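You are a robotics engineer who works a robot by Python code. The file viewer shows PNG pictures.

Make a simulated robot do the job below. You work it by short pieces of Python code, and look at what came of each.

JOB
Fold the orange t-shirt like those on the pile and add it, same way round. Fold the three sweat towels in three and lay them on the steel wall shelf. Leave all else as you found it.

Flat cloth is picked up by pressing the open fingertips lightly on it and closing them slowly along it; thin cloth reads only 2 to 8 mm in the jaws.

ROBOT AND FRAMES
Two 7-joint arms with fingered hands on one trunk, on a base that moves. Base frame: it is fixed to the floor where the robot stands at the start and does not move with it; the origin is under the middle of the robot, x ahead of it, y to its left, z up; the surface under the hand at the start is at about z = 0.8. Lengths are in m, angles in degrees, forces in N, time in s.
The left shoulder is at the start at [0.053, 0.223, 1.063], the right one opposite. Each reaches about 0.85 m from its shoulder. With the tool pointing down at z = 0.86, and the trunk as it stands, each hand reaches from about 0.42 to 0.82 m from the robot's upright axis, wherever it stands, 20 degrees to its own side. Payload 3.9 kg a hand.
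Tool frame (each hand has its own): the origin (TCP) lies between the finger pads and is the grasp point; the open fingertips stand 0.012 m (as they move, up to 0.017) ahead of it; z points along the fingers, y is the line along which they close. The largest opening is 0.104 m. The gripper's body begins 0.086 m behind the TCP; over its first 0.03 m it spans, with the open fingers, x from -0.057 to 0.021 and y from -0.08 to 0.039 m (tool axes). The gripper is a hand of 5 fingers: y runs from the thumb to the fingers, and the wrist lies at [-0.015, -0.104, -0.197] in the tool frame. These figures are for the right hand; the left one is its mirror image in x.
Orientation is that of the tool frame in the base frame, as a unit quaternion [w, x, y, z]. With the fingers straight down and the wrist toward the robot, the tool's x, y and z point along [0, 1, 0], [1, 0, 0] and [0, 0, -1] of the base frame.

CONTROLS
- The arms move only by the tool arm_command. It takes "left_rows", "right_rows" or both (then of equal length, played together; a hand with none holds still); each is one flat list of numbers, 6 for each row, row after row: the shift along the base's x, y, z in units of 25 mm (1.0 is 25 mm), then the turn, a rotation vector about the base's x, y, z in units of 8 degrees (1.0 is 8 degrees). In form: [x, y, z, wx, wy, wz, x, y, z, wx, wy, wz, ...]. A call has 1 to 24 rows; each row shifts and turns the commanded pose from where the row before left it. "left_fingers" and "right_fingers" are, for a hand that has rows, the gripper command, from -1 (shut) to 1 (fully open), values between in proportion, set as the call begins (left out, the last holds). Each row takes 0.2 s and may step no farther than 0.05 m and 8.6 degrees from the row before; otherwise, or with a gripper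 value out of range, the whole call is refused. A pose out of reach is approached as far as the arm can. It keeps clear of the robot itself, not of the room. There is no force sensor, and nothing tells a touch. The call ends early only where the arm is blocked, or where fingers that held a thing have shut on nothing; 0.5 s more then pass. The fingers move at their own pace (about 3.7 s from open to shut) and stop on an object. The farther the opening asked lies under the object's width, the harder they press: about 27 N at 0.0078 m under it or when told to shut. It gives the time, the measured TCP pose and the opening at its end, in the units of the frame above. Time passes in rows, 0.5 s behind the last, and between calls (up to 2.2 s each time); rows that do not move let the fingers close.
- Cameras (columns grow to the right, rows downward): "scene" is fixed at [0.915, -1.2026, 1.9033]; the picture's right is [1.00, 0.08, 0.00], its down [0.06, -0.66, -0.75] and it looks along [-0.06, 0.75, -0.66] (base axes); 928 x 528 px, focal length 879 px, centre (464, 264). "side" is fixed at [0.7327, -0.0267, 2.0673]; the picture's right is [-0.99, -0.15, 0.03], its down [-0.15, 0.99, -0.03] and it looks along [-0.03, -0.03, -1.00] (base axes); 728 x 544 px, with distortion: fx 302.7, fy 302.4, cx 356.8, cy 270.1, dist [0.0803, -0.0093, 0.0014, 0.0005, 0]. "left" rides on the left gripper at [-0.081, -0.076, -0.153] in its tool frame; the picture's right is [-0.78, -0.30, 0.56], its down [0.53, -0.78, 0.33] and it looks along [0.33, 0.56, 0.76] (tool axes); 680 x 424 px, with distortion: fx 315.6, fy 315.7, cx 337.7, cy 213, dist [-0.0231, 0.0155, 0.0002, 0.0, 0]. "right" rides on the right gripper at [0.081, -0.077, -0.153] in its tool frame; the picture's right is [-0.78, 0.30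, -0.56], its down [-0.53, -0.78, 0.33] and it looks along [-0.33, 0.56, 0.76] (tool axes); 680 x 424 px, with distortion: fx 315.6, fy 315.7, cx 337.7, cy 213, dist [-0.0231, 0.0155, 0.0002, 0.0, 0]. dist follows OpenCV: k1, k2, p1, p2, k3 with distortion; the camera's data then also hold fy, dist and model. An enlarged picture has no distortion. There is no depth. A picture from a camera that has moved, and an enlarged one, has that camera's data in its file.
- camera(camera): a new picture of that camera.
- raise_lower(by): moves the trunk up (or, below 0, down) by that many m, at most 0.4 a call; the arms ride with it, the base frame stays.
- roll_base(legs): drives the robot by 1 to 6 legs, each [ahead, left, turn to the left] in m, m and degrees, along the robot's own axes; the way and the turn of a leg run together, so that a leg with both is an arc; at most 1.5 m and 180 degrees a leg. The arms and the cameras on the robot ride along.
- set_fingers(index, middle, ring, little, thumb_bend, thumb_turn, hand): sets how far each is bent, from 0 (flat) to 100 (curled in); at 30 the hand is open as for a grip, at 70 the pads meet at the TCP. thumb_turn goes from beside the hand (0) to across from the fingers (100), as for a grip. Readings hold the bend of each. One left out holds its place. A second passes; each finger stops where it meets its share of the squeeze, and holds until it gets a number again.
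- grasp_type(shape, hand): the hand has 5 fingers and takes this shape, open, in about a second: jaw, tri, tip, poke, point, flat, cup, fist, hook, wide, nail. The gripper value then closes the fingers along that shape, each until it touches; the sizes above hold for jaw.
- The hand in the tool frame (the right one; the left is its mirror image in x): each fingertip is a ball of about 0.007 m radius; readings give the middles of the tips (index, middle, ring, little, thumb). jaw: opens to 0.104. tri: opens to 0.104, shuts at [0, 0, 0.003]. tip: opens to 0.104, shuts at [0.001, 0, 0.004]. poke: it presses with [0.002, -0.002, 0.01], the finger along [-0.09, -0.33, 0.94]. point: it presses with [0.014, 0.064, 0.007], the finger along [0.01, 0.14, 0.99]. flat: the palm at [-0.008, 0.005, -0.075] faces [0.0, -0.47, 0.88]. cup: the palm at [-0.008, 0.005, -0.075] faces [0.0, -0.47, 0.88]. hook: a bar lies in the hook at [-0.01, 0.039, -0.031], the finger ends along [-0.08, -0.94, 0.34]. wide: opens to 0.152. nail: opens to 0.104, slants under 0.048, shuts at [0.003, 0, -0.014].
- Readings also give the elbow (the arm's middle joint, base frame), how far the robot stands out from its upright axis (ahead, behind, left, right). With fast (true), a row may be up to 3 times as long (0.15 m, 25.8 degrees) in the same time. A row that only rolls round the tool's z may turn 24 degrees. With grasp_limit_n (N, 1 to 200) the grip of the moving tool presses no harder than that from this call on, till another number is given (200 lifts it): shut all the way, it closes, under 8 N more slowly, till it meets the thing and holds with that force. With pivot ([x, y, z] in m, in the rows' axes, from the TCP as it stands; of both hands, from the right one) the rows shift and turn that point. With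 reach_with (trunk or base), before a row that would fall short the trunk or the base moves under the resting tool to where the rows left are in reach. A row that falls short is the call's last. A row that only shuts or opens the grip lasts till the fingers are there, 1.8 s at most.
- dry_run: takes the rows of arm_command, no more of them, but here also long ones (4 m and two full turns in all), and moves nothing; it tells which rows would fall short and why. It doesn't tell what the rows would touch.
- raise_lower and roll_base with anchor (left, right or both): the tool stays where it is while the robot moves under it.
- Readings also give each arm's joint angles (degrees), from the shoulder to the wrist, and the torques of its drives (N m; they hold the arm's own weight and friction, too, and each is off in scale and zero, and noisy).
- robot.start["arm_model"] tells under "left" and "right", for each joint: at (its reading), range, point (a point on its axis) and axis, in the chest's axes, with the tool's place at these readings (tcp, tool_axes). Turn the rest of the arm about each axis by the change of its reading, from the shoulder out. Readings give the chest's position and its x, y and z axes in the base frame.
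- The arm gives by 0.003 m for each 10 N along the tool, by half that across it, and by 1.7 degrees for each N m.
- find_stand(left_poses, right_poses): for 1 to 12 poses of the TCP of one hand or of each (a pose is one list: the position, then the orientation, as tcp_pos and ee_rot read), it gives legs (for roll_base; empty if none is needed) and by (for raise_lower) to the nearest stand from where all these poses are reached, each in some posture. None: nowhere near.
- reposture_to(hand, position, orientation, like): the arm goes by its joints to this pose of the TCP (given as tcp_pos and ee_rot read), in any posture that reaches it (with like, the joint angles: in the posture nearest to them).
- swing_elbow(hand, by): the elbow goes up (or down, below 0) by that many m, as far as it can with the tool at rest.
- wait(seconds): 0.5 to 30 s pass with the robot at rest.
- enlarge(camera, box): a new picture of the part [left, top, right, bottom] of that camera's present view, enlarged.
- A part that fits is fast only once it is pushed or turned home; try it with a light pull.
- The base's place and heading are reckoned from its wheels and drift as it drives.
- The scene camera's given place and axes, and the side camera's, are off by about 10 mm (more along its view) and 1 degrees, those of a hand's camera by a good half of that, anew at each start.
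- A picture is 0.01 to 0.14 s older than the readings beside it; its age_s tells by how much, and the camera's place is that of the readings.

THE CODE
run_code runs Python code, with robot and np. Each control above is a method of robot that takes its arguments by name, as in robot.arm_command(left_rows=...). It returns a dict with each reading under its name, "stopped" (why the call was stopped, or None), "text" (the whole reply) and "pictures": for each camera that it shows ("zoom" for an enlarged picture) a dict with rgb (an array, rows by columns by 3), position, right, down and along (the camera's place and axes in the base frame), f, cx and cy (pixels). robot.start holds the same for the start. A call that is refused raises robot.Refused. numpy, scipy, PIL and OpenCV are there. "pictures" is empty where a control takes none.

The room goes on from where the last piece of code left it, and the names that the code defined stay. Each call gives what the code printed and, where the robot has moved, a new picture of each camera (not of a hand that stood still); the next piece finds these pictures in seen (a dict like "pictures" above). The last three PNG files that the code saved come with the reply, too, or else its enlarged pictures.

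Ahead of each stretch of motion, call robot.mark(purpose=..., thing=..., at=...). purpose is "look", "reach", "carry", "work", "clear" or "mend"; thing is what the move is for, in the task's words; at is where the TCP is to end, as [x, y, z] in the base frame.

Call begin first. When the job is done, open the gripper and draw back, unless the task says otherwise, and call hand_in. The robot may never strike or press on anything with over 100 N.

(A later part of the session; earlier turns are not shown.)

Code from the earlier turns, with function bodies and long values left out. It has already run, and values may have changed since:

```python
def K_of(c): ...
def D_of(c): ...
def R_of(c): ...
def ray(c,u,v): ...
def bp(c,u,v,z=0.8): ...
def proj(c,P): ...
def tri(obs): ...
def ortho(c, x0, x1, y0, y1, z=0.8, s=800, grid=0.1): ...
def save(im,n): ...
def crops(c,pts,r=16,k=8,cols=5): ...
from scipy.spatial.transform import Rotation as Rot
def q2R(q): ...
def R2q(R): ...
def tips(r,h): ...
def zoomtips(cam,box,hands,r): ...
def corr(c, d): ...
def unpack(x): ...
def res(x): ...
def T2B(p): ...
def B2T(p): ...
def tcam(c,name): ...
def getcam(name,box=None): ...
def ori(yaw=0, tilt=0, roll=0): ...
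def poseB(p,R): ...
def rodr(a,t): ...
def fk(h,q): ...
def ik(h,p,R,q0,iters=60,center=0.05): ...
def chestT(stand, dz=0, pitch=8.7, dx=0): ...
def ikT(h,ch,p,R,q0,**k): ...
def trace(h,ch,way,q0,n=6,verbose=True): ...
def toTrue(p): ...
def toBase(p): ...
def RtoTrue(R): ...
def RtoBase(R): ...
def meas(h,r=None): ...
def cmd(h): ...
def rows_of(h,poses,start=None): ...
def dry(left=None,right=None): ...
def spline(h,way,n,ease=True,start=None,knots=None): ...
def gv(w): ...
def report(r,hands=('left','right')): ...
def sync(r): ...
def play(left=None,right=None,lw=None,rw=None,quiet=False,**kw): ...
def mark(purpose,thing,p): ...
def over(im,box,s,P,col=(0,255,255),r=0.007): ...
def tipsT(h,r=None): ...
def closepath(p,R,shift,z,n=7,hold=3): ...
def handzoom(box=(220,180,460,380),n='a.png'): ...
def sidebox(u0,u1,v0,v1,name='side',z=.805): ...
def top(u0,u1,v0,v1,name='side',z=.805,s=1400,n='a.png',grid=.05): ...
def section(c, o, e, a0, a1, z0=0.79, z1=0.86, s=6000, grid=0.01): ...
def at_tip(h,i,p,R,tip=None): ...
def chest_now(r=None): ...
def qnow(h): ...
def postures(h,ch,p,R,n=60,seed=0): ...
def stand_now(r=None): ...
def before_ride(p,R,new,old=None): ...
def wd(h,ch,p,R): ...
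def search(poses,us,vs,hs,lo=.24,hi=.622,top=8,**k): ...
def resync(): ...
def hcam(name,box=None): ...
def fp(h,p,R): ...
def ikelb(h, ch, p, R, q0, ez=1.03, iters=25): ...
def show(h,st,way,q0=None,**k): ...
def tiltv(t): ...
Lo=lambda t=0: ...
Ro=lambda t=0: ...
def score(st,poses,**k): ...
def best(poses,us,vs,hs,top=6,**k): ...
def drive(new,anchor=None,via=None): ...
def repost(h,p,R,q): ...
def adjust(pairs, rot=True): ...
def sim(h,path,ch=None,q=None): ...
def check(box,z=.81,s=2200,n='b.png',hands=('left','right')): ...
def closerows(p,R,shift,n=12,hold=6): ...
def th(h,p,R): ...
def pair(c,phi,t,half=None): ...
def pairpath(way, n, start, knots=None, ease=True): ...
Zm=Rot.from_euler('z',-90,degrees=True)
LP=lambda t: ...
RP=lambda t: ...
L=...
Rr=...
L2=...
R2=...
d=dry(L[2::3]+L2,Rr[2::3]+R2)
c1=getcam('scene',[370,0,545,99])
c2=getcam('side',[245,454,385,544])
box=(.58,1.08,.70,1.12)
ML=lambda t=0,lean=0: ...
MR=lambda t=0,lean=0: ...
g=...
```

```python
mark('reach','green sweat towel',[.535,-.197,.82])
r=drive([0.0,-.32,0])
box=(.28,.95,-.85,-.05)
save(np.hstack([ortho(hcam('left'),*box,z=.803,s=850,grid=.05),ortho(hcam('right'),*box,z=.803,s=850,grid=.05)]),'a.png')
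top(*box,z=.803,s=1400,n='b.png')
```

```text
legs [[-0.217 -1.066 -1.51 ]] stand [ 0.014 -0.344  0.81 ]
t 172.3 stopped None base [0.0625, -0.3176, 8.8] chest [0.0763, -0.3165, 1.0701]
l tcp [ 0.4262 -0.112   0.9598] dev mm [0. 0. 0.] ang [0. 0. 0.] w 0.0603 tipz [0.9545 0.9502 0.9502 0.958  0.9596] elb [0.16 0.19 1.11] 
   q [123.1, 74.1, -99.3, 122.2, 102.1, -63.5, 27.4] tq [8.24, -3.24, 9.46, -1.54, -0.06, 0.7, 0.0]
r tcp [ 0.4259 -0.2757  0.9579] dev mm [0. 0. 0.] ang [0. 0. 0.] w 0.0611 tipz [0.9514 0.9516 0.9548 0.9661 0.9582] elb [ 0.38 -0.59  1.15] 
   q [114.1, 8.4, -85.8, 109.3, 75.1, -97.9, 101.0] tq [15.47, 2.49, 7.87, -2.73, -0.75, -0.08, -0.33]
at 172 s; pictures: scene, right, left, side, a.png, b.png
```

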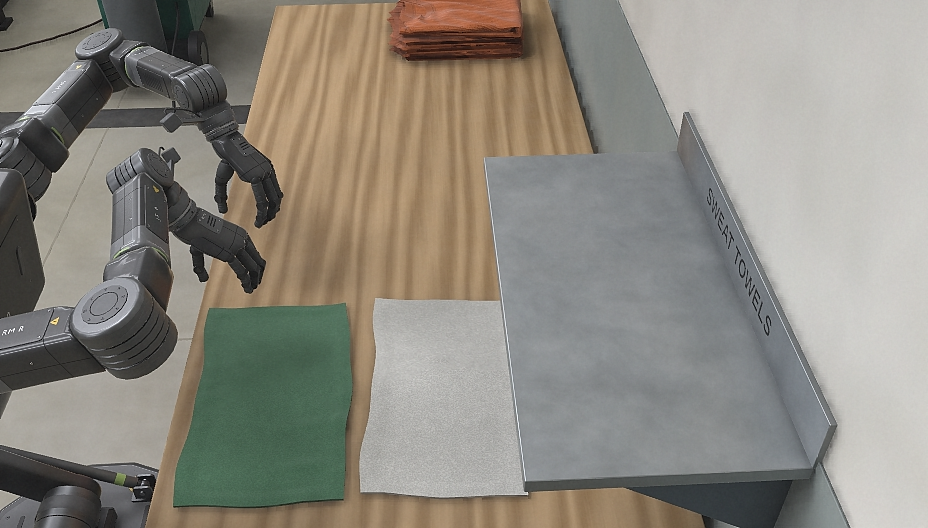

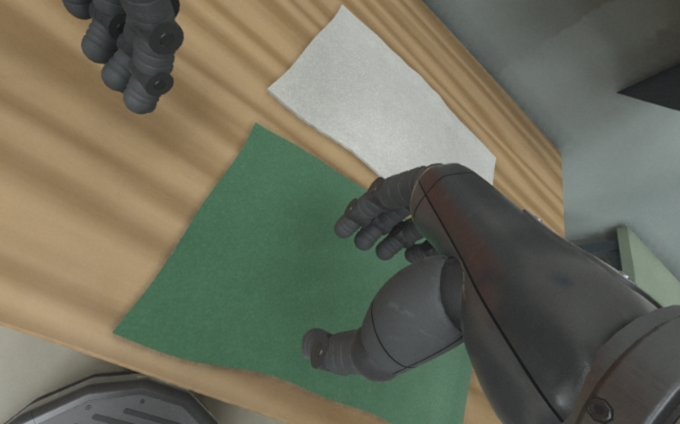

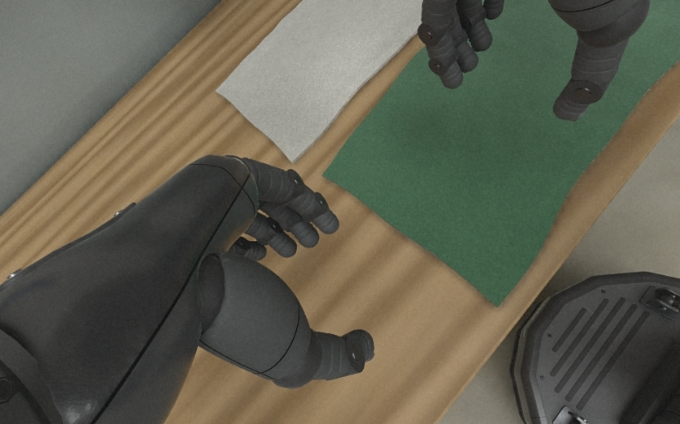

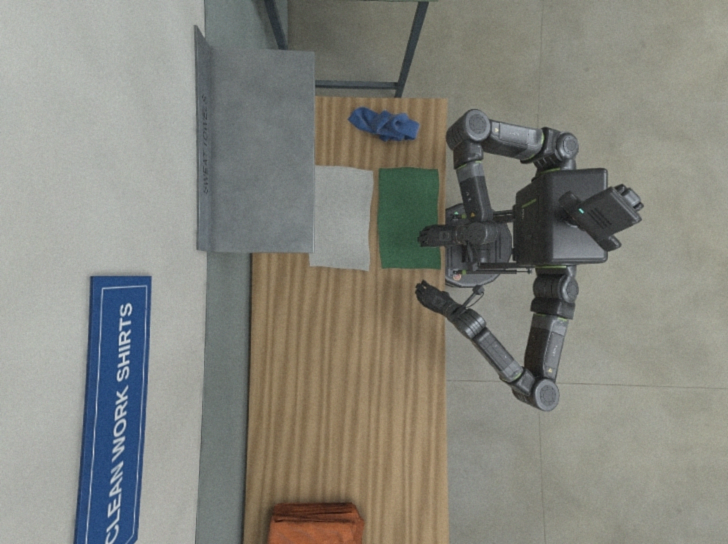

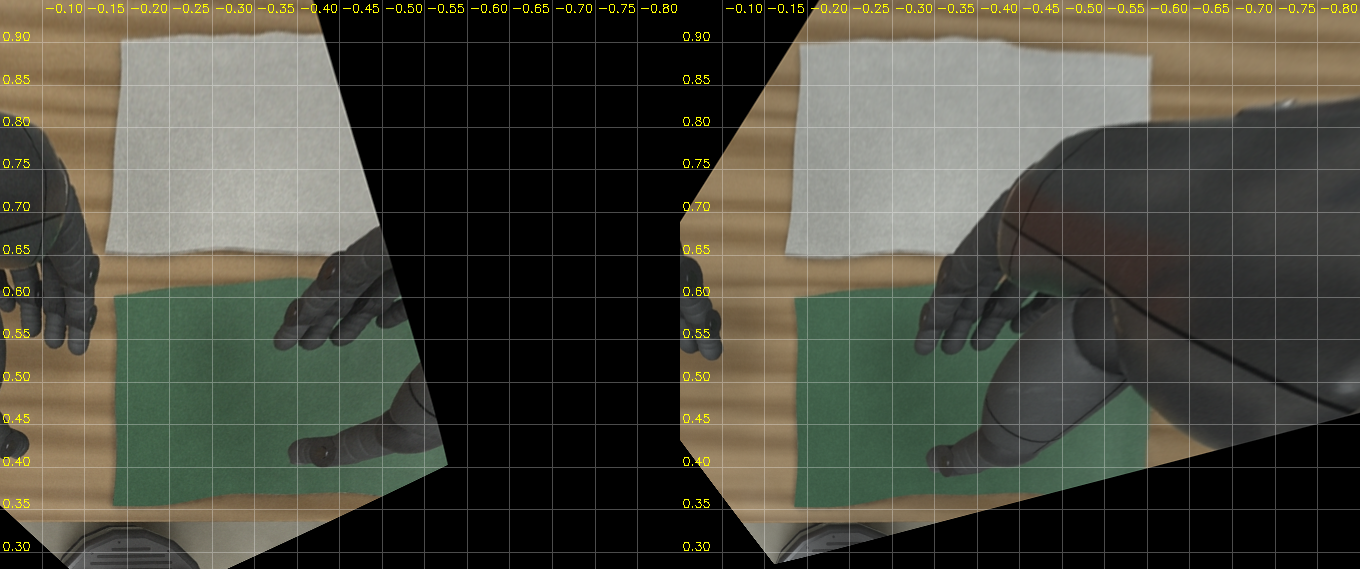

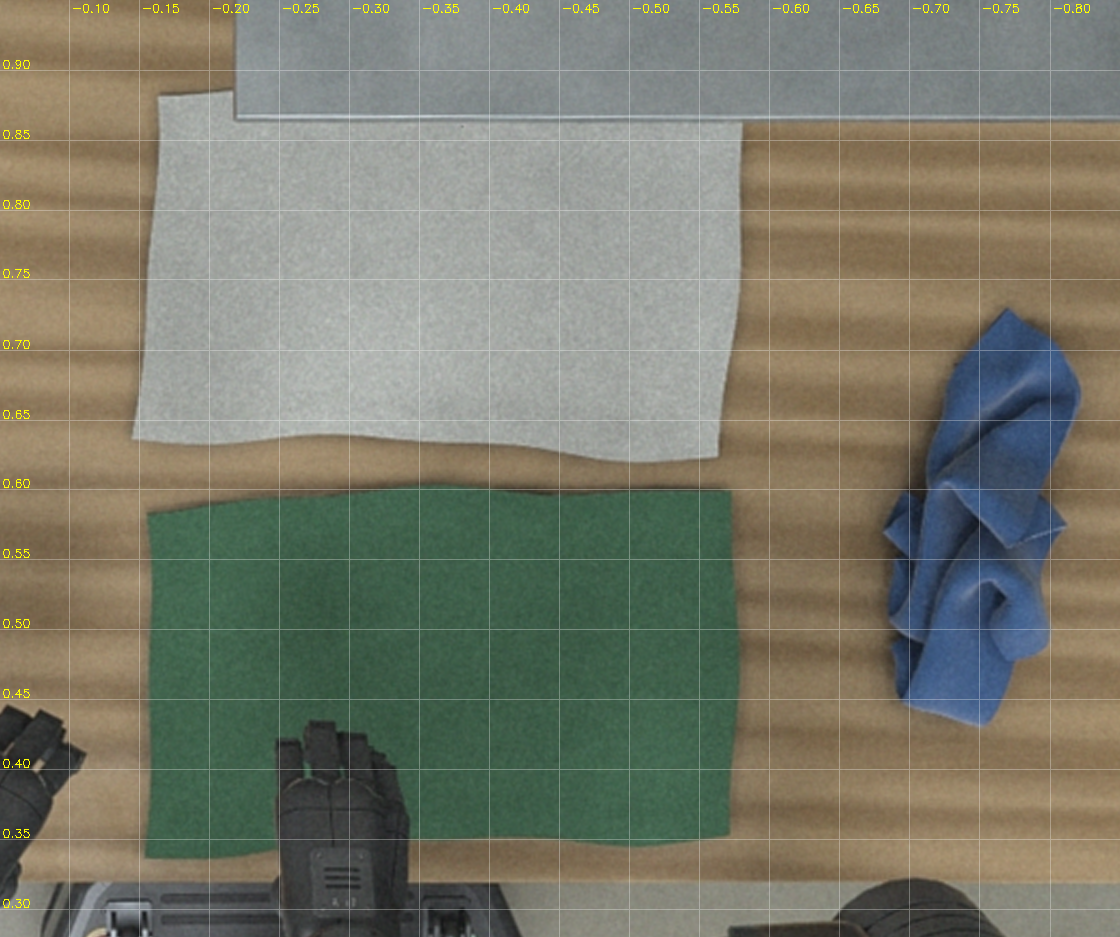

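```python
cl,cr=hcam('left'),hcam('right')
TRU={'gr1':(.3375,-.155),'gr2':(.583,-.156),'gy1':(.636,-.1455),'gy2':(.881,-.164)}
prs=[(bp(cl,*uv,.803),TRU[k]) for k,uv in dict(gr1=(498,308),gr2=(322,176),gy1=(293,161)).items()]+[(bp(cr,*uv,.803),TRU[k]) for k,uv in dict(gr1=(113,333),gr2=(255,123),gy1=(267,89)).items()]
for a,b in prs: print((np.array(b)-a[:2]).round(4))
adjust(prs,rot=.7);print(stand_now())
W=.046;hw=W/2+.0075
pl=np.array([.383,-.157-.011-hw,.8115]);pr=np.array([.533,-.158-.011-hw,.8115])
L=spline('left',[([.385,-.14,.91],ori(-65)),(pl+[0,0,.03],ML(-1))],16)
Rr=spline('right',[([.51,-.235,.92],ori(50)),(pr+[0,0,.03],MR(1))],16)
sim('left',L);sim('right',Rr)
d=dry(L,Rr)
if 'every row' in d['text']: r=play(L,Rr,W,W)
check((.3,.64,-.3,-.1),z=.803,s=2000)
```

```text
[-0.0163  0.0277]
[-0.017   0.0276]
[-0.0178  0.0308]
[-0.0159  0.0306]
[-0.0152  0.029 ]
[-0.0151  0.0287]
OFF [-0.0205  0.0083  0.2449]
[-0.00263068 -0.31485106  0.82494224]
left end q [ 99.  55. -95. 119. 108. -52. -35.] max err 0.000 end elb [0.24 0.17 1.06] lowest elb [0.24 0.17 1.06]
right end q [ 90.   8. -81.  67.  99. -62. -35.] max err 0.000 end elb [ 0.38 -0.56  1.02] lowest elb [ 0.38 -0.56  1.02]
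every row is in reach
left fingertips at the last pose, as now bent (base frame): [[0.428, -0.186, 0.838], [0.444, -0.184, 0.838], [0.461, -0.182, 0.842], [0.476, -0.182, 0.854], [0.423, -0.111, 0.838]]
right fingertips at the last pose, as now bent (base frame): [[0.566, -0.093, 0.838], [0.583, -0.091, 0.838], [0.599, -0.087, 0.842], [0.613, -0.085, 0.854], [0.582, -0.166, 0.838]]
{"left joints allow a turn about the tool's z of": [170.0, -160.0], "right joints allow a turn about the tool's z of": [110.0, -40.0]}
t 175.9 stopped None base [0.0625, -0.3177, 8.8] chest [0.0774, -0.3166, 1.0699]
l tcp [ 0.3829 -0.1985  0.8415] dev mm [-0.1 -0.   0. ] ang [-0.  -0.2  0.1] w 0.0455 tipz [0.838  0.8383 0.8419 0.854  0.8383] elb [0.24 0.17 1.08] 
   q [103.0, 55.0, -100.4, 119.8, 109.6, -49.8, -35.3] tq [11.22, 0.34, 10.01, 1.09, 0.25, 0.63, 0.1]
r tcp [ 0.5322 -0.1987  0.8413] dev mm [-0.8  0.8 -0.2] ang [ 0.   0.2 -0.1] w 0.0452 tipz [0.838  0.8379 0.8408 0.8535 0.8371] elb [ 0.38 -0.56  1.01] 
   q [89.2, 8.0, -79.3, 68.3, 98.3, -62.6, -34.1] tq [20.02, 0.36, 7.34, 0.26, 0.23, 0.85, -0.22]
at 176 s; pictures: scene, right, left, side, b.png
```

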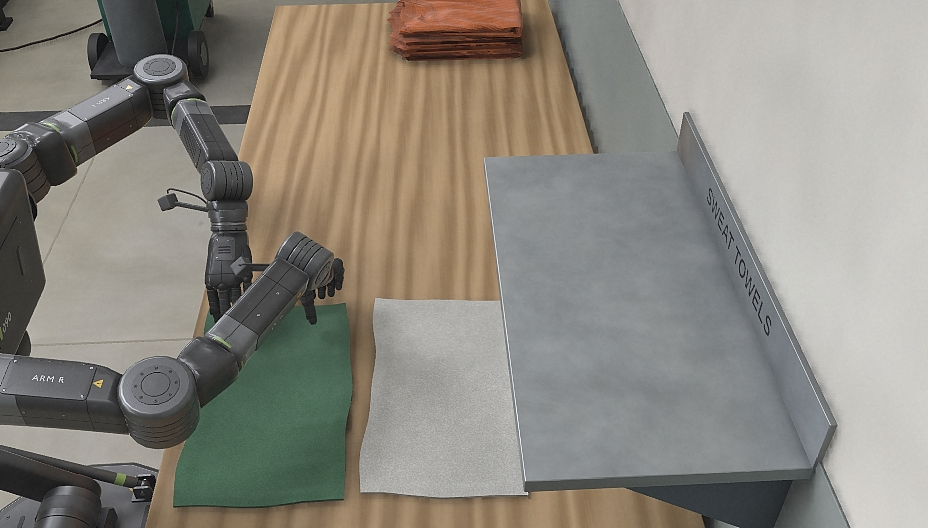

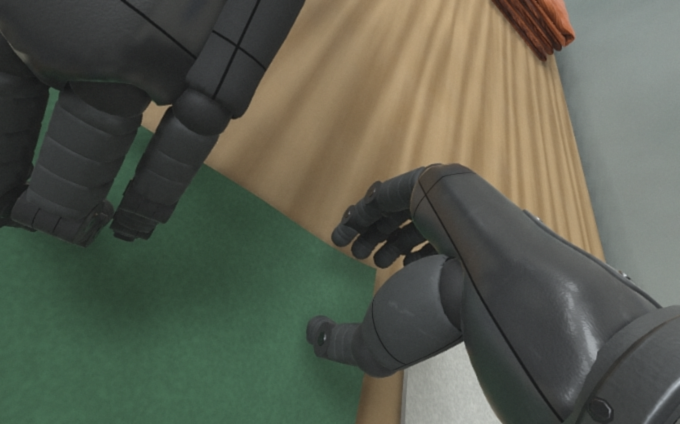

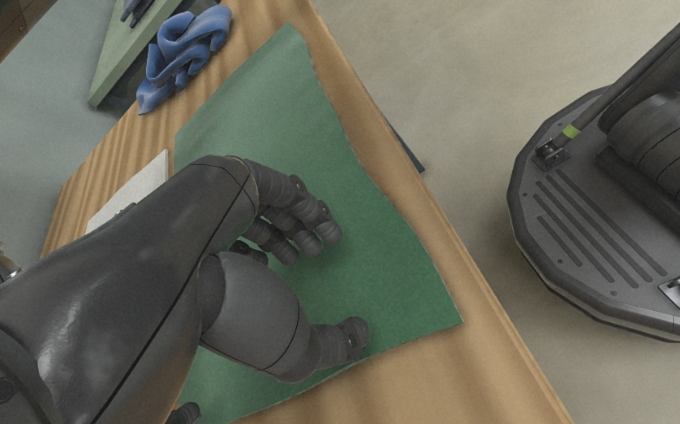

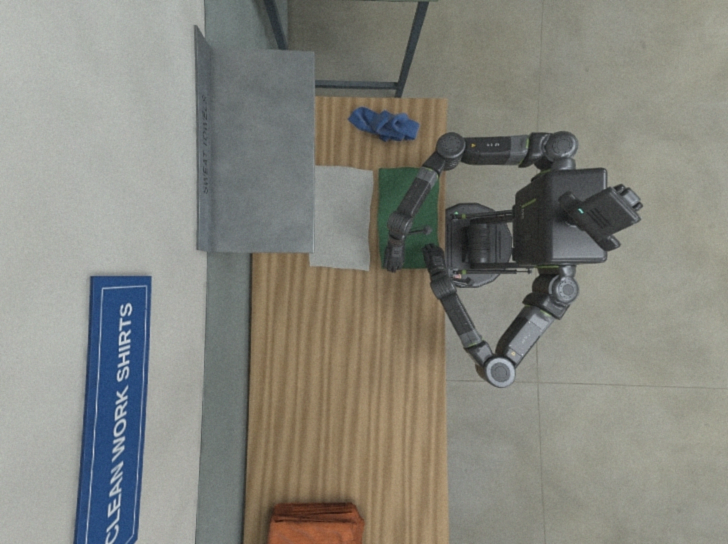

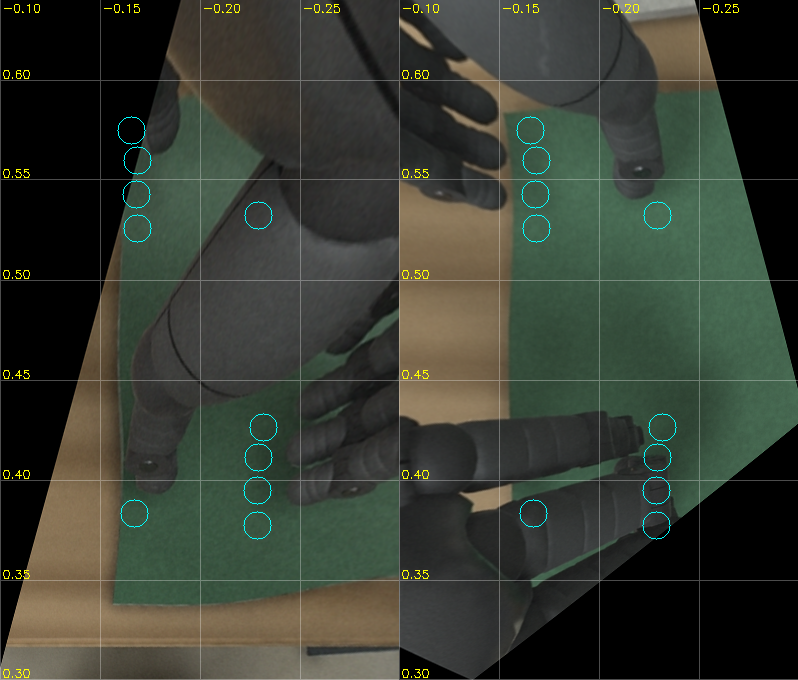

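```python
pl=np.array([.383,-.200,.811]);pr=np.array([.533,-.199,.811])
mark('work','pinch the green sweat towel',pr)
r=play(spline('left',[(pl,ML(-1))],4),spline('right',[(pr,MR(1))],4))
r=play(closerows(pl,ML(-1),[0,-.018,0],n=11,hold=4),closerows(pr,MR(1),[0,-.018,0],n=11,hold=4),0,0,grasp_limit_n=6)
print(r['left_fingertips'],r['right_fingertips'])
handzoom(n='b.png')
mark('work','fold the green sweat towel in three',[.533,-.355,.826])
r=play(spline('left',[([.383,-.222,.828],ML()),([.383,-.24,.85],ML())],4),spline('right',[([.533,-.221,.828],MR()),([.533,-.24,.85],MR())],4))
print(r['left_fingertips'],r['right_fingertips'])
handzoom()
```

```text
{"left joints allow a turn about the tool's z of": [170.0, -160.0], "right joints allow a turn about the tool's z of": [110.0, -40.0]}
t 177.3 stopped None base [0.0625, -0.3177, 8.8] chest [0.0756, -0.3171, 1.0707]
l tcp [ 0.3827 -0.2001  0.8141] dev mm [-0.3 -0.1  3.1] ang [ 0.1 -0.3  0.1] w 0.0465 tipz [0.8106 0.8109 0.8145 0.8267 0.811 ] elb [0.25 0.16 1.07] 
   q [100.7, 54.1, -103.3, 118.9, 106.9, -46.3, -36.4] tq [8.89, -0.07, 6.08, 0.99, -0.07, 0.3, 0.01]
r tcp [ 0.5324 -0.1989  0.8139] dev mm [-0.6  0.1  2.9] ang [ 0.   0.  -0.2] w 0.0458 tipz [0.8105 0.8105 0.8134 0.8262 0.8099] elb [ 0.37 -0.56  1.  ] 
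   q [87.0, 7.7, -81.1, 67.0, 98.0, -60.0, -35.9] tq [16.9, -0.09, 5.53, -0.39, 0.01, 0.36, -0.31]
{"left joints allow a turn about the tool's z of": [170.0, -160.0], "right joints allow a turn about the tool's z of": [110.0, -50.0]}
t 180.4 stopped None base [0.0625, -0.3176, 8.8] chest [0.0757, -0.3168, 1.0705]
l tcp [ 0.3833 -0.2173  0.8148] dev mm [0.3 0.7 3.8] ang [ 0.1 -0.3  0.1] w 0.0 tipz [0.8107 0.8105 0.8152 0.8272 0.8109] elb [0.26 0.15 1.07] 
   q [100.7, 51.2, -103.1, 118.8, 105.2, -45.4, -33.0] tq [8.32, -0.5, 5.54, 1.5, 0.05, 0.23, 0.04]
r tcp [ 0.5326 -0.2148  0.8153] dev mm [-0.4  2.2  4.3] ang [ 0.3  0.1 -0.2] w 0.0 tipz [0.8106 0.8103 0.815  0.8264 0.8119] elb [ 0.37 -0.57  1.  ] 
   q [86.7, 10.5, -80.5, 69.6, 98.2, -60.3, -36.3] tq [15.99, 1.89, 5.33, -0.22, -0.43, -0.24, -0.36]
[[-0.0064, 0.0028, 0.0041], [0.0114, 0.0042, 0.0044], [0.0287, -0.0002, -0.0003], [0.0429, 0.0005, -0.0122], [0.0012, -0.0156, 0.0037]] [[0.0074, 0.0054, 0.0048], [-0.0113, 0.0051, 0.0051], [-0.0271, 0.0002, 0.0002], [-0.0429, 0.0016, -0.0112], [-0.0001, -0.0144, 0.0031]]
{"left joints allow a turn about the tool's z of": [170.0, -160.0], "right joints allow a turn about the tool's z of": [100.0, -60.0]}
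t 181.7 stopped None base [0.0625, -0.3177, 8.8] chest [0.0773, -0.3171, 1.0703]
l tcp [ 0.3826 -0.24    0.8505] dev mm [-0.4  0.   0.5] ang [-0.3 -0.3  0. ] w 0.0 tipz [0.8465 0.8462 0.851  0.8629 0.8474] elb [0.27 0.14 1.09] 
   q [104.7, 47.7, -100.4, 119.6, 106.1, -48.3, -26.5] tq [10.76, -0.48, 9.48, 1.08, 0.5, 0.52, 0.14]
r tcp [ 0.5326 -0.2397  0.8504] dev mm [-0.4  0.3  0.4] ang [ 0.4  0.1 -0.2] w 0.0 tipz [0.8453 0.8453 0.8502 0.8615 0.8472] elb [ 0.37 -0.6   1.02] 
   q [90.5, 14.2, -79.9, 73.5, 100.4, -63.6, -34.4] tq [19.39, 1.03, 8.18, -0.38, 0.04, 0.73, -0.35]
[[-0.0066, 0.003, 0.004], [0.0114, 0.0042, 0.0044], [0.0287, -0.0002, -0.0003], [0.0429, 0.0005, -0.0122], [0.0007, -0.0158, 0.003]] [[0.0072, 0.0038, 0.0051], [-0.0113, 0.0051, 0.0051], [-0.0271, 0.0002, 0.0002], [-0.0429, 0.0016, -0.0112], [-0.0001, -0.0144, 0.0031]]
at 182 s; pictures: scene, right, left, side, b.png, a.png
```

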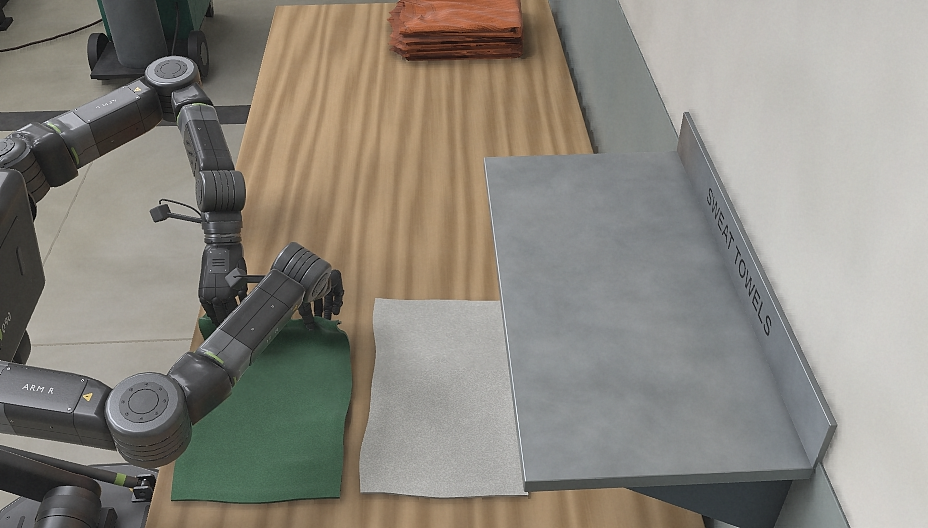

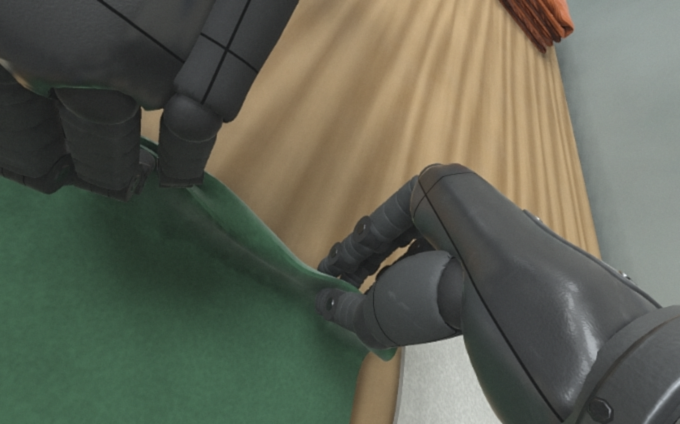

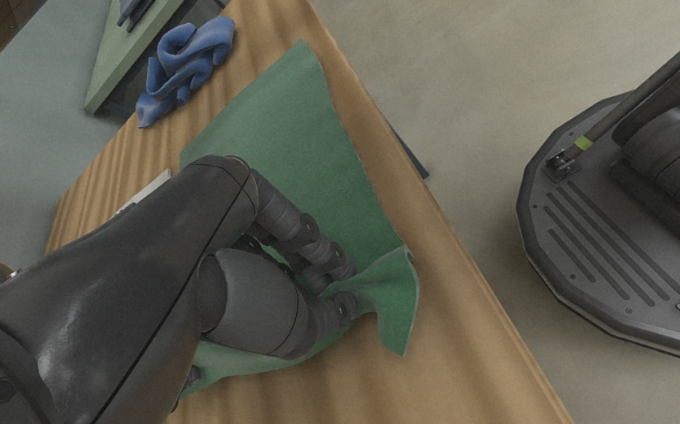

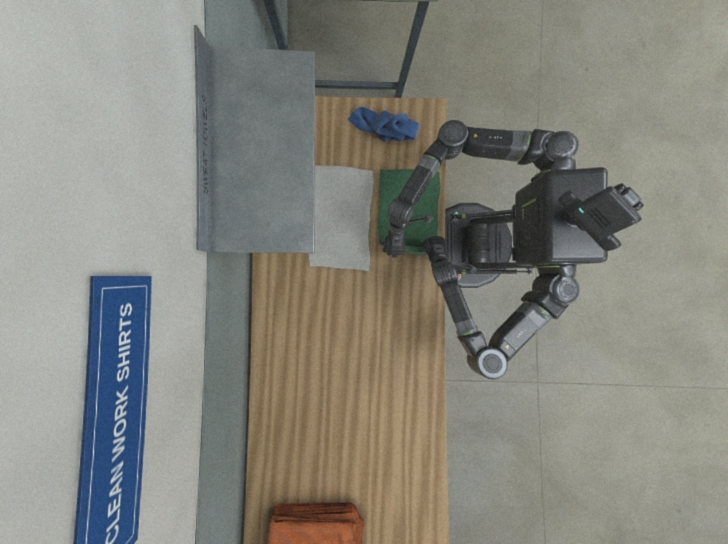

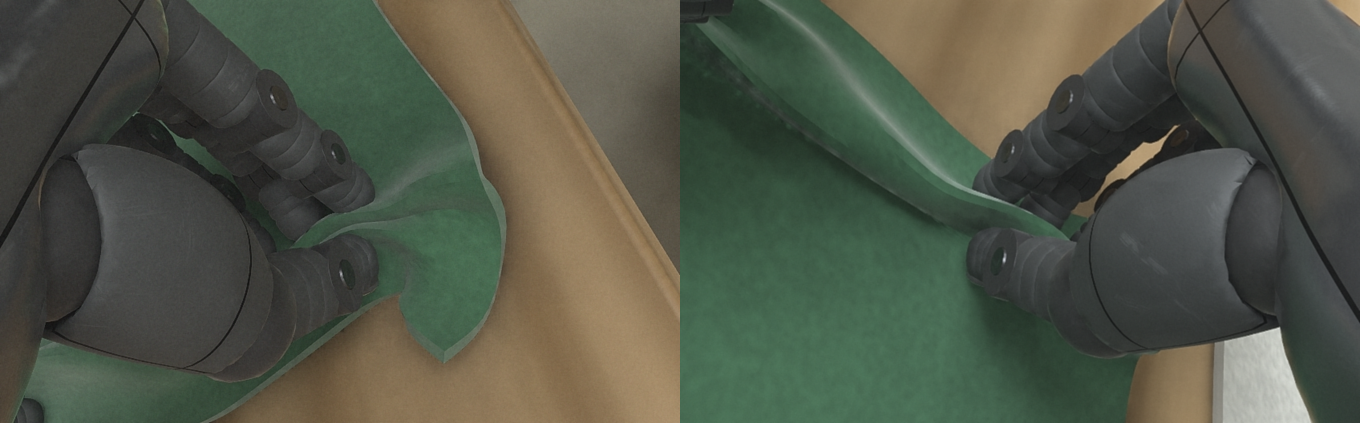

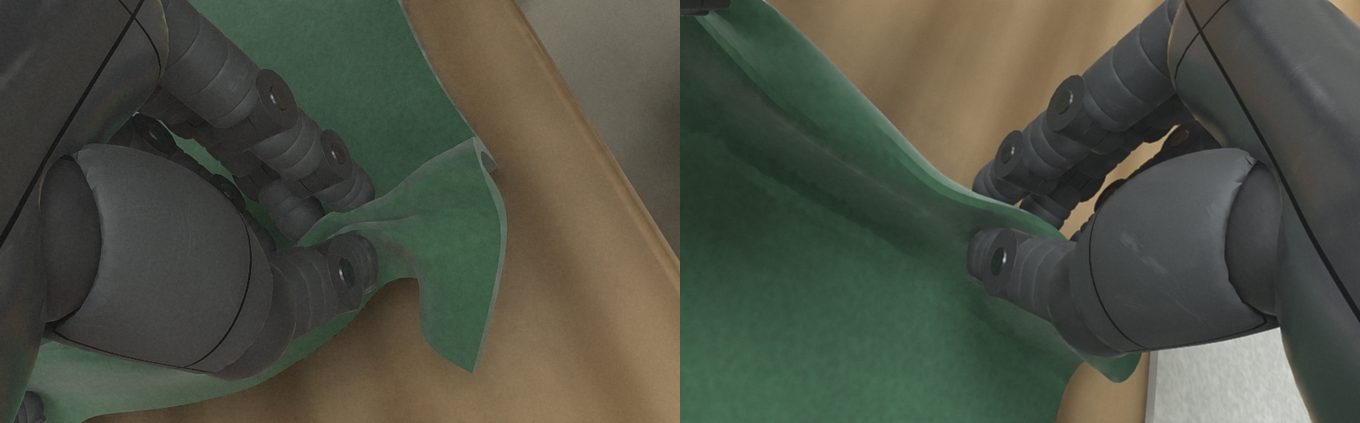

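```python
r=play(spline('left',[([.388,-.29,.856],ML(3)),([.392,-.340,.829],ML(10))],8),spline('right',[([.538,-.29,.856],MR(3)),([.542,-.340,.829],MR(10))],8))
top(.3,.66,-.62,-.12,s=2000)
save(getcam('scene',[150,290,380,520])['rgb'],'b.png')
```

```text
{"left joints allow a turn about the tool's z of": [160.0, -170.0], "right joints allow a turn about the tool's z of": [100.0, -120.0]}
t 184.6 stopped None base [0.0625, -0.3177, 8.8] chest [0.0776, -0.3185, 1.0703]
l tcp [ 0.3916 -0.3397  0.8287] dev mm [-0.4  0.3 -0.3] ang [ 0.1 -0.2 -0.2] w 0.0 tipz [0.8241 0.8241 0.8291 0.8408 0.8274] elb [0.35 0.02 1.11] 
   q [108.4, 22.3, -105.3, 108.6, 98.9, -49.5, -8.8] tq [12.87, 0.61, 10.0, 0.84, 0.39, 0.32, 0.09]
r tcp [ 0.5414 -0.3394  0.8287] dev mm [-0.6  0.6 -0.3] ang [-0.1  0.  -0.1] w 0.0 tipz [0.8245 0.8245 0.8285 0.84   0.8229] elb [ 0.34 -0.69  0.98] 
   q [81.3, 30.8, -72.8, 80.3, 108.0, -61.6, -49.6] tq [18.35, 1.83, 8.45, 0.43, 0.41, 0.89, -0.25]
at 185 s; pictures: scene, right, left, side, a.png, b.png
```

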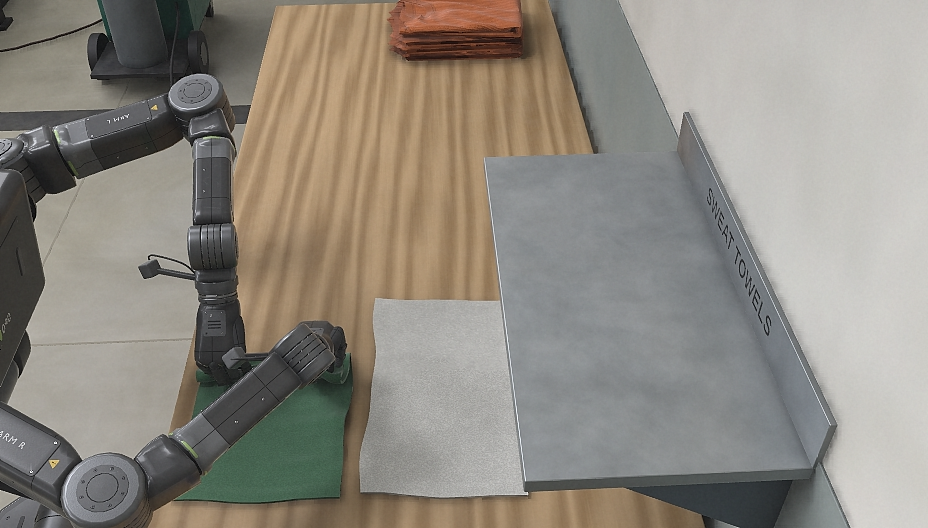

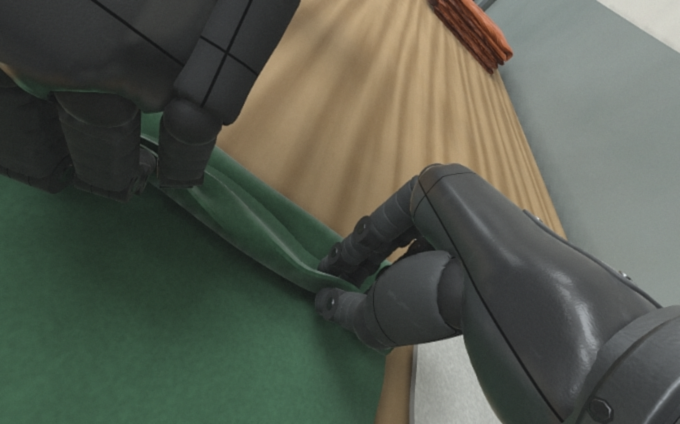

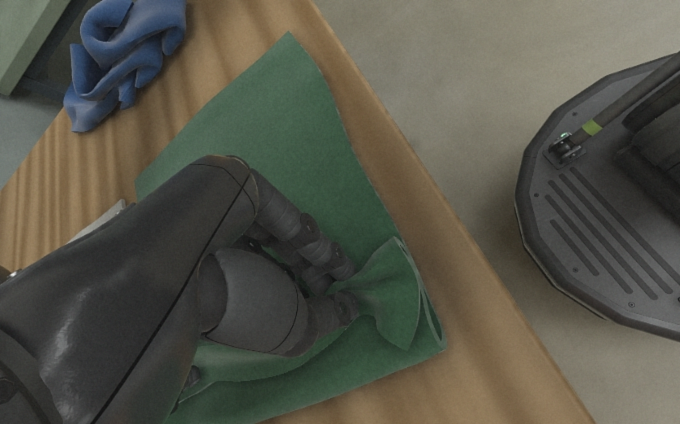

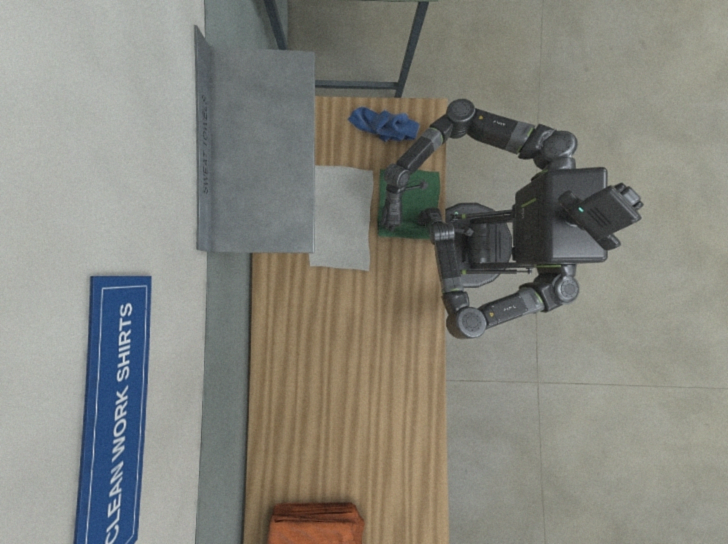

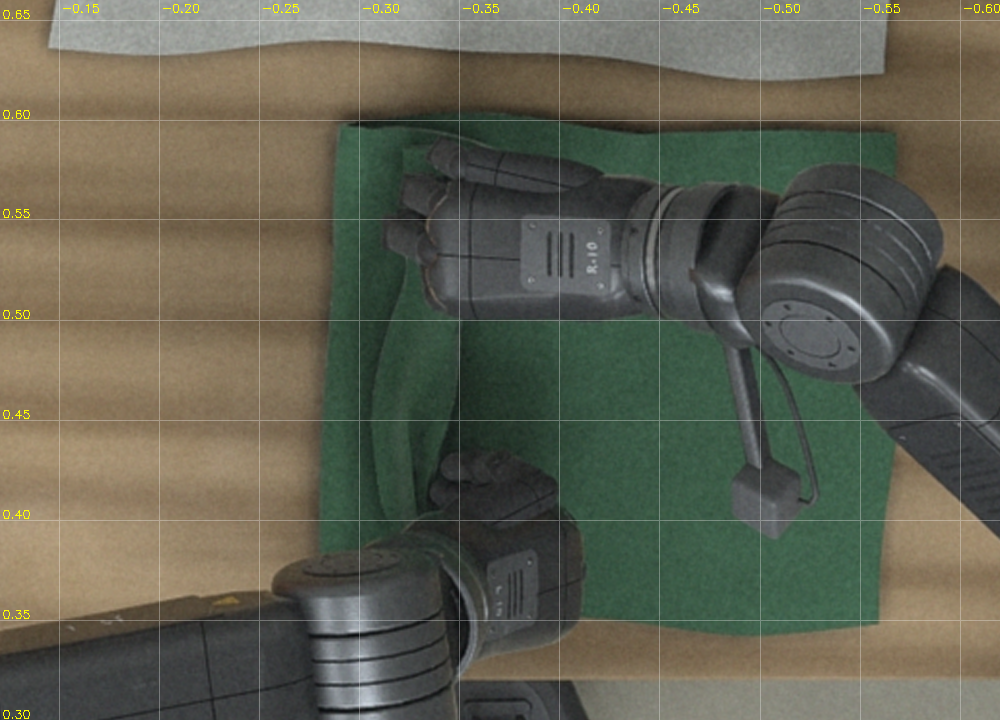

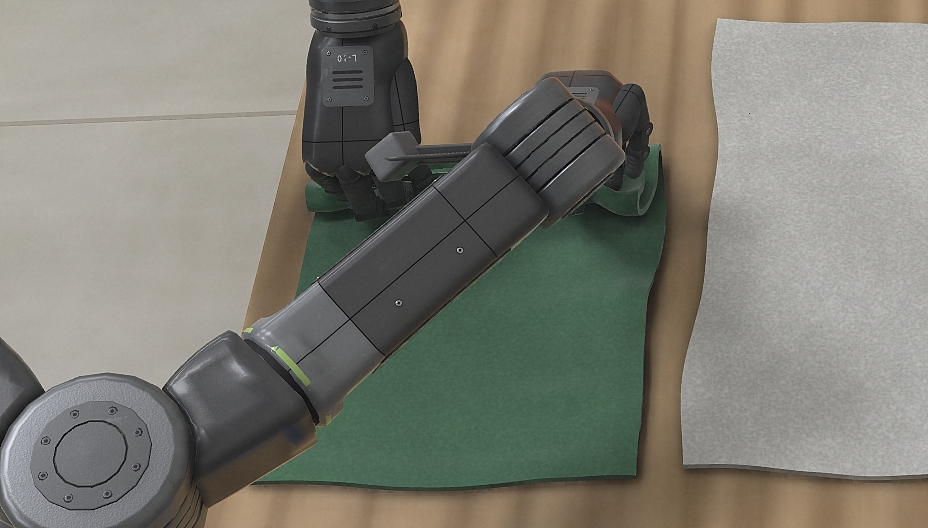

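```python
def sweep_paths(s,W,zs,back=.042,length=.125,leans=(0,0),endlift=.05,du=(0,0)):
    # s: direction along v in which the flap was carried; the digits on the fold side stroke
    hw=W/2+.0075;out=[]
    for h,F,lean,d in(('left',ML,leans[0],du[0]),('right',MR,leans[1],du[1])):
        p0,_=cmd(h);thumb=(h=='left')==(s<0)
        tip=[0,-hw,.0025] if thumb else [0,hw,.004]
        f=lambda v,z,t: at_tip(h,0,[p0[0]+d,v,z],F(s*t,lean),tip=tip)
        v0=p0[1]-s*back
        a=spline(h,[f(v0+s*.005,p0[2]-.001,2),f(v0,zs+.009,9),f(v0,zs+.002,14)],9,knots=[0,.6,.8,1],ease=False)
        a+=spline(h,[f(v0+s*.035,zs,15),f(v0+s*length,zs-.0005,15),f(v0+s*(length+.02),zs+.015,14),f(v0+s*(length+.035),zs+endlift,8)],15,start=a[-1],knots=[0,.24,.7,.85,1])
        out.append(a)
    return out
L,Rr=sweep_paths(-1,W,.8147)
sim('left',L);sim('right',Rr)
mark('work','smooth the green sweat towel',Rr[-1][0])
d=dry(L,Rr)
if 'every row' in d['text']: r=play(L,Rr,W,W,grasp_limit_n=10)
top(.3,.66,-.62,-.12,s=2000)
save(getcam('scene',[150,290,380,520])['rgb'],'b.png')
```

```text
left end q [ 99.   9. -92.  98.  93. -43.  -4.] max err 0.000 end elb [ 0.37 -0.06  1.06] lowest elb [ 0.36 -0.    1.02]
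right end q [ 92.  42. -76.  82. 106. -80. -50.] max err 0.000 end elb [ 0.32 -0.74  1.04] lowest elb [ 0.34 -0.68  0.99]
every row is in reach
left fingertips at the last pose, as now bent (base frame): [[0.472, -0.437, 0.868], [0.49, -0.435, 0.868], [0.505, -0.43, 0.871], [0.52, -0.427, 0.884], [0.476, -0.419, 0.865]]
right fingertips at the last pose, as now bent (base frame): [[0.618, -0.409, 0.867], [0.636, -0.407, 0.867], [0.652, -0.409, 0.873], [0.668, -0.403, 0.884], [0.627, -0.426, 0.871]]
{"left joints allow a turn about the tool's z of": [100.0, -10.0], "right joints allow a turn about the tool's z of": [100.0, -120.0]}
t 190.0 stopped None base [0.0625, -0.3177, 8.8] chest [0.078, -0.3193, 1.07]
l tcp [ 0.3916 -0.4878  0.8712] dev mm [-0.4  0.  -0.2] ang [-0.   0.1  0.1] w 0.0463 tipz [0.8716 0.8714 0.8749 0.8875 0.864 ] elb [ 0.37 -0.06  1.09] 
   q [104.2, 8.7, -98.2, 97.8, 97.8, -37.0, -4.5] tq [13.79, 1.08, 11.15, 0.15, -0.05, 0.93, 0.09]
r tcp [ 0.5424 -0.4875  0.8727] dev mm [ 0.4  0.1 -0.2] ang [ 0.3 -0.1  0.1] w 0.0463 tipz [0.8647 0.8647 0.8684 0.8809 0.8739] elb [ 0.31 -0.74  1.04] 
   q [93.0, 42.4, -77.7, 82.1, 107.0, -78.9, -50.7] tq [17.6, 1.2, 8.41, -0.7, 0.38, 0.35, -0.16]
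at 190 s; pictures: scene, right, left, side, a.png, b.png
```

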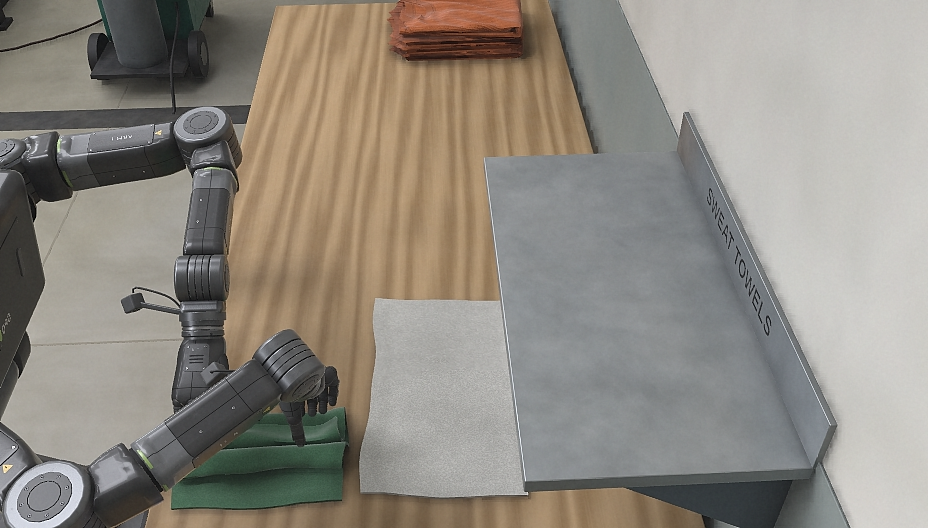

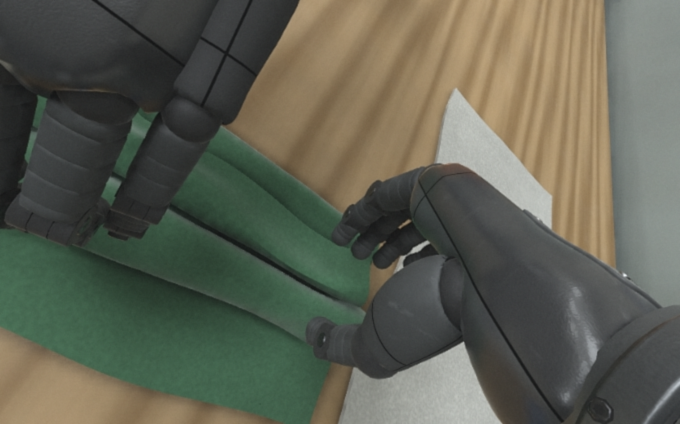

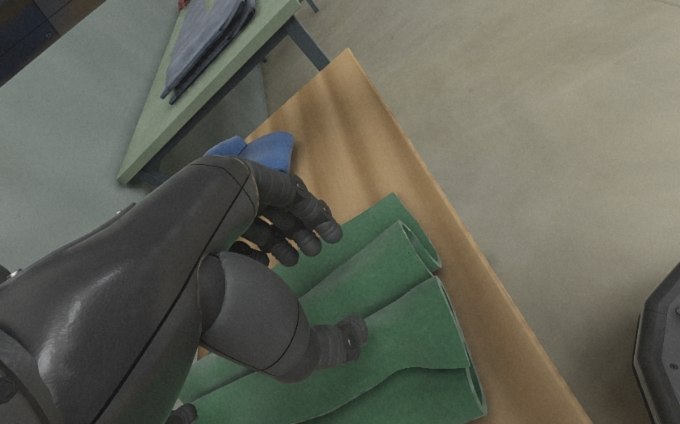

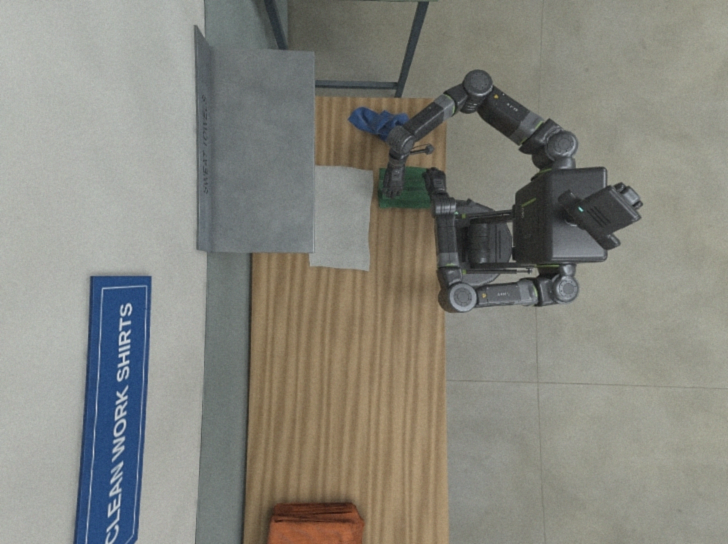

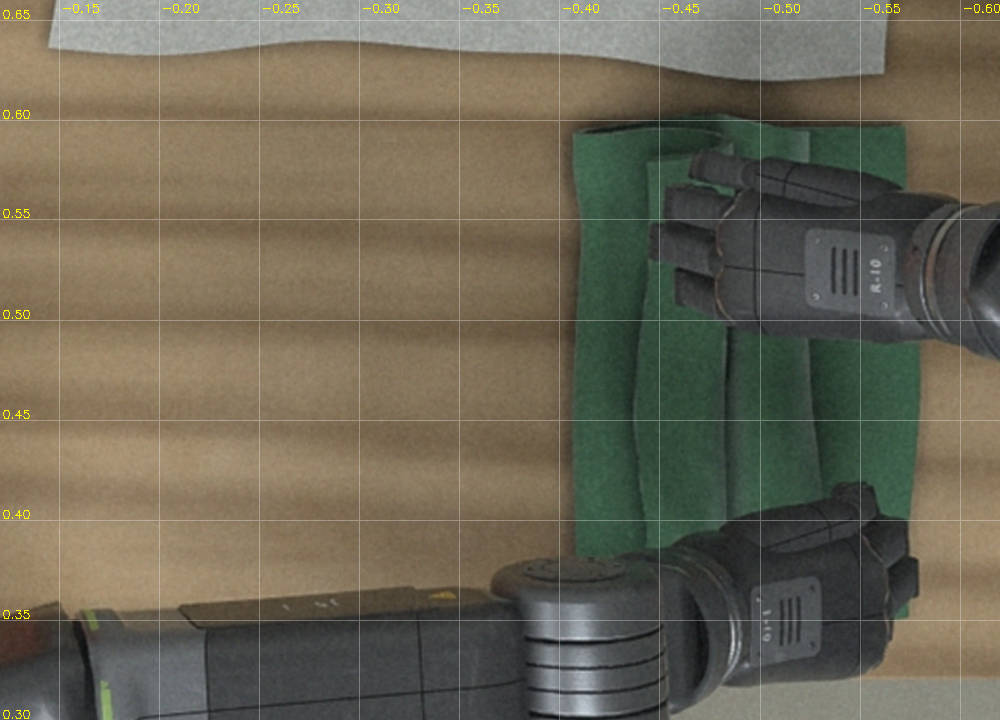

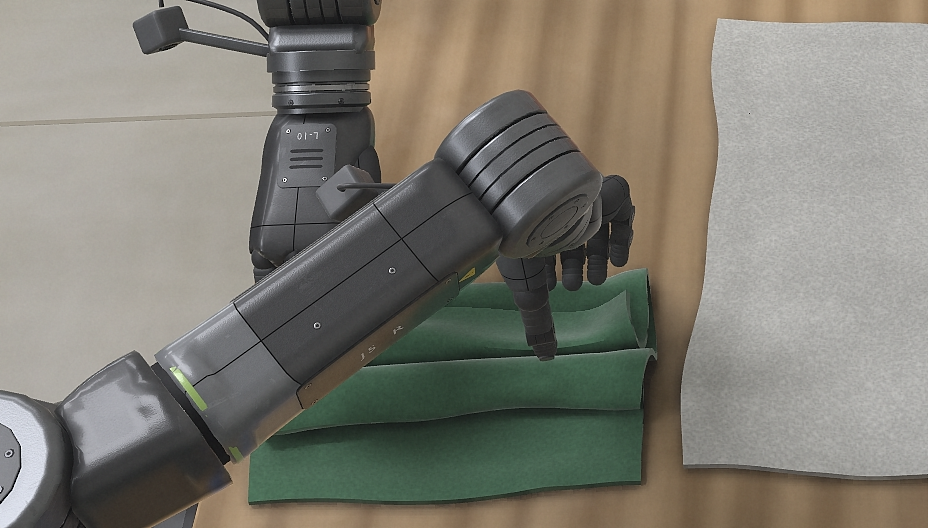

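```python
resync()
W2=.03
pl=np.array([.398,-.551,.8115]);pr=np.array([.548,-.550,.8115])
mark('mend','free end of the green sweat towel',pr)
L=spline('left',[([.397,-.545,.865],ML(-2)),(pl+[0,-.004,.03],ML(-1))],7)
Rr=spline('right',[([.547,-.545,.865],MR(0)),(pr+[0,-.004,.03],MR(1))],7)
sim('left',L);sim('right',Rr)
d=dry(L,Rr)
if 'every row' in d['text']: r=play(L,Rr,W2,W2)
check((.3,.64,-.63,-.43),z=.804,s=2000)
```

```text
left end q [101.  -7. -98.  80.  98. -44.  -6.] max err 0.000 end elb [ 0.37 -0.15  1.08] lowest elb [ 0.37 -0.15  1.08]
right end q [ 85.  49. -73.  76. 114. -78. -66.] max err 0.000 end elb [ 0.28 -0.78  1.02] lowest elb [ 0.28 -0.78  1.02]
every row is in reach
left fingertips at the last pose, as now bent (base frame): [[0.491, -0.53, 0.838], [0.508, -0.528, 0.838], [0.525, -0.526, 0.842], [0.539, -0.525, 0.854], [0.489, -0.469, 0.838]]
right fingertips at the last pose, as now bent (base frame): [[0.63, -0.449, 0.838], [0.647, -0.446, 0.838], [0.663, -0.444, 0.842], [0.679, -0.44, 0.854], [0.645, -0.508, 0.838]]
{"left joints allow a turn about the tool's z of": [50.0, -90.0], "right joints allow a turn about the tool's z of": [110.0, -110.0]}
t 192.6 stopped None base [0.0625, -0.3177, 8.8] chest [0.078, -0.3203, 1.0698]
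l tcp [ 0.3986 -0.5542  0.8415] dev mm [0.6 0.8 0. ] ang [-0.  -0.  -0.2] w 0.0294 tipz [0.8373 0.8379 0.8415 0.8539 0.8379] elb [ 0.37 -0.14  1.06] 
   q [97.4, -6.5, -93.4, 80.4, 92.8, -48.5, -5.8] tq [13.54, 0.44, 10.66, 1.14, 0.0, 0.81, 0.08]
r tcp [ 0.5476 -0.5544  0.841 ] dev mm [-0.4 -0.4 -0.5] ang [-0.2  0.2 -0.1] w 0.0307 tipz [0.8377 0.8376 0.8408 0.8526 0.8384] elb [ 0.28 -0.77  1.02] 
   q [85.5, 49.7, -73.1, 75.9, 114.3, -78.4, -66.4] tq [16.76, 2.56, 7.92, 0.69, 0.74, 0.36, -0.25]
at 193 s; pictures: scene, right, left, side, b.png
```

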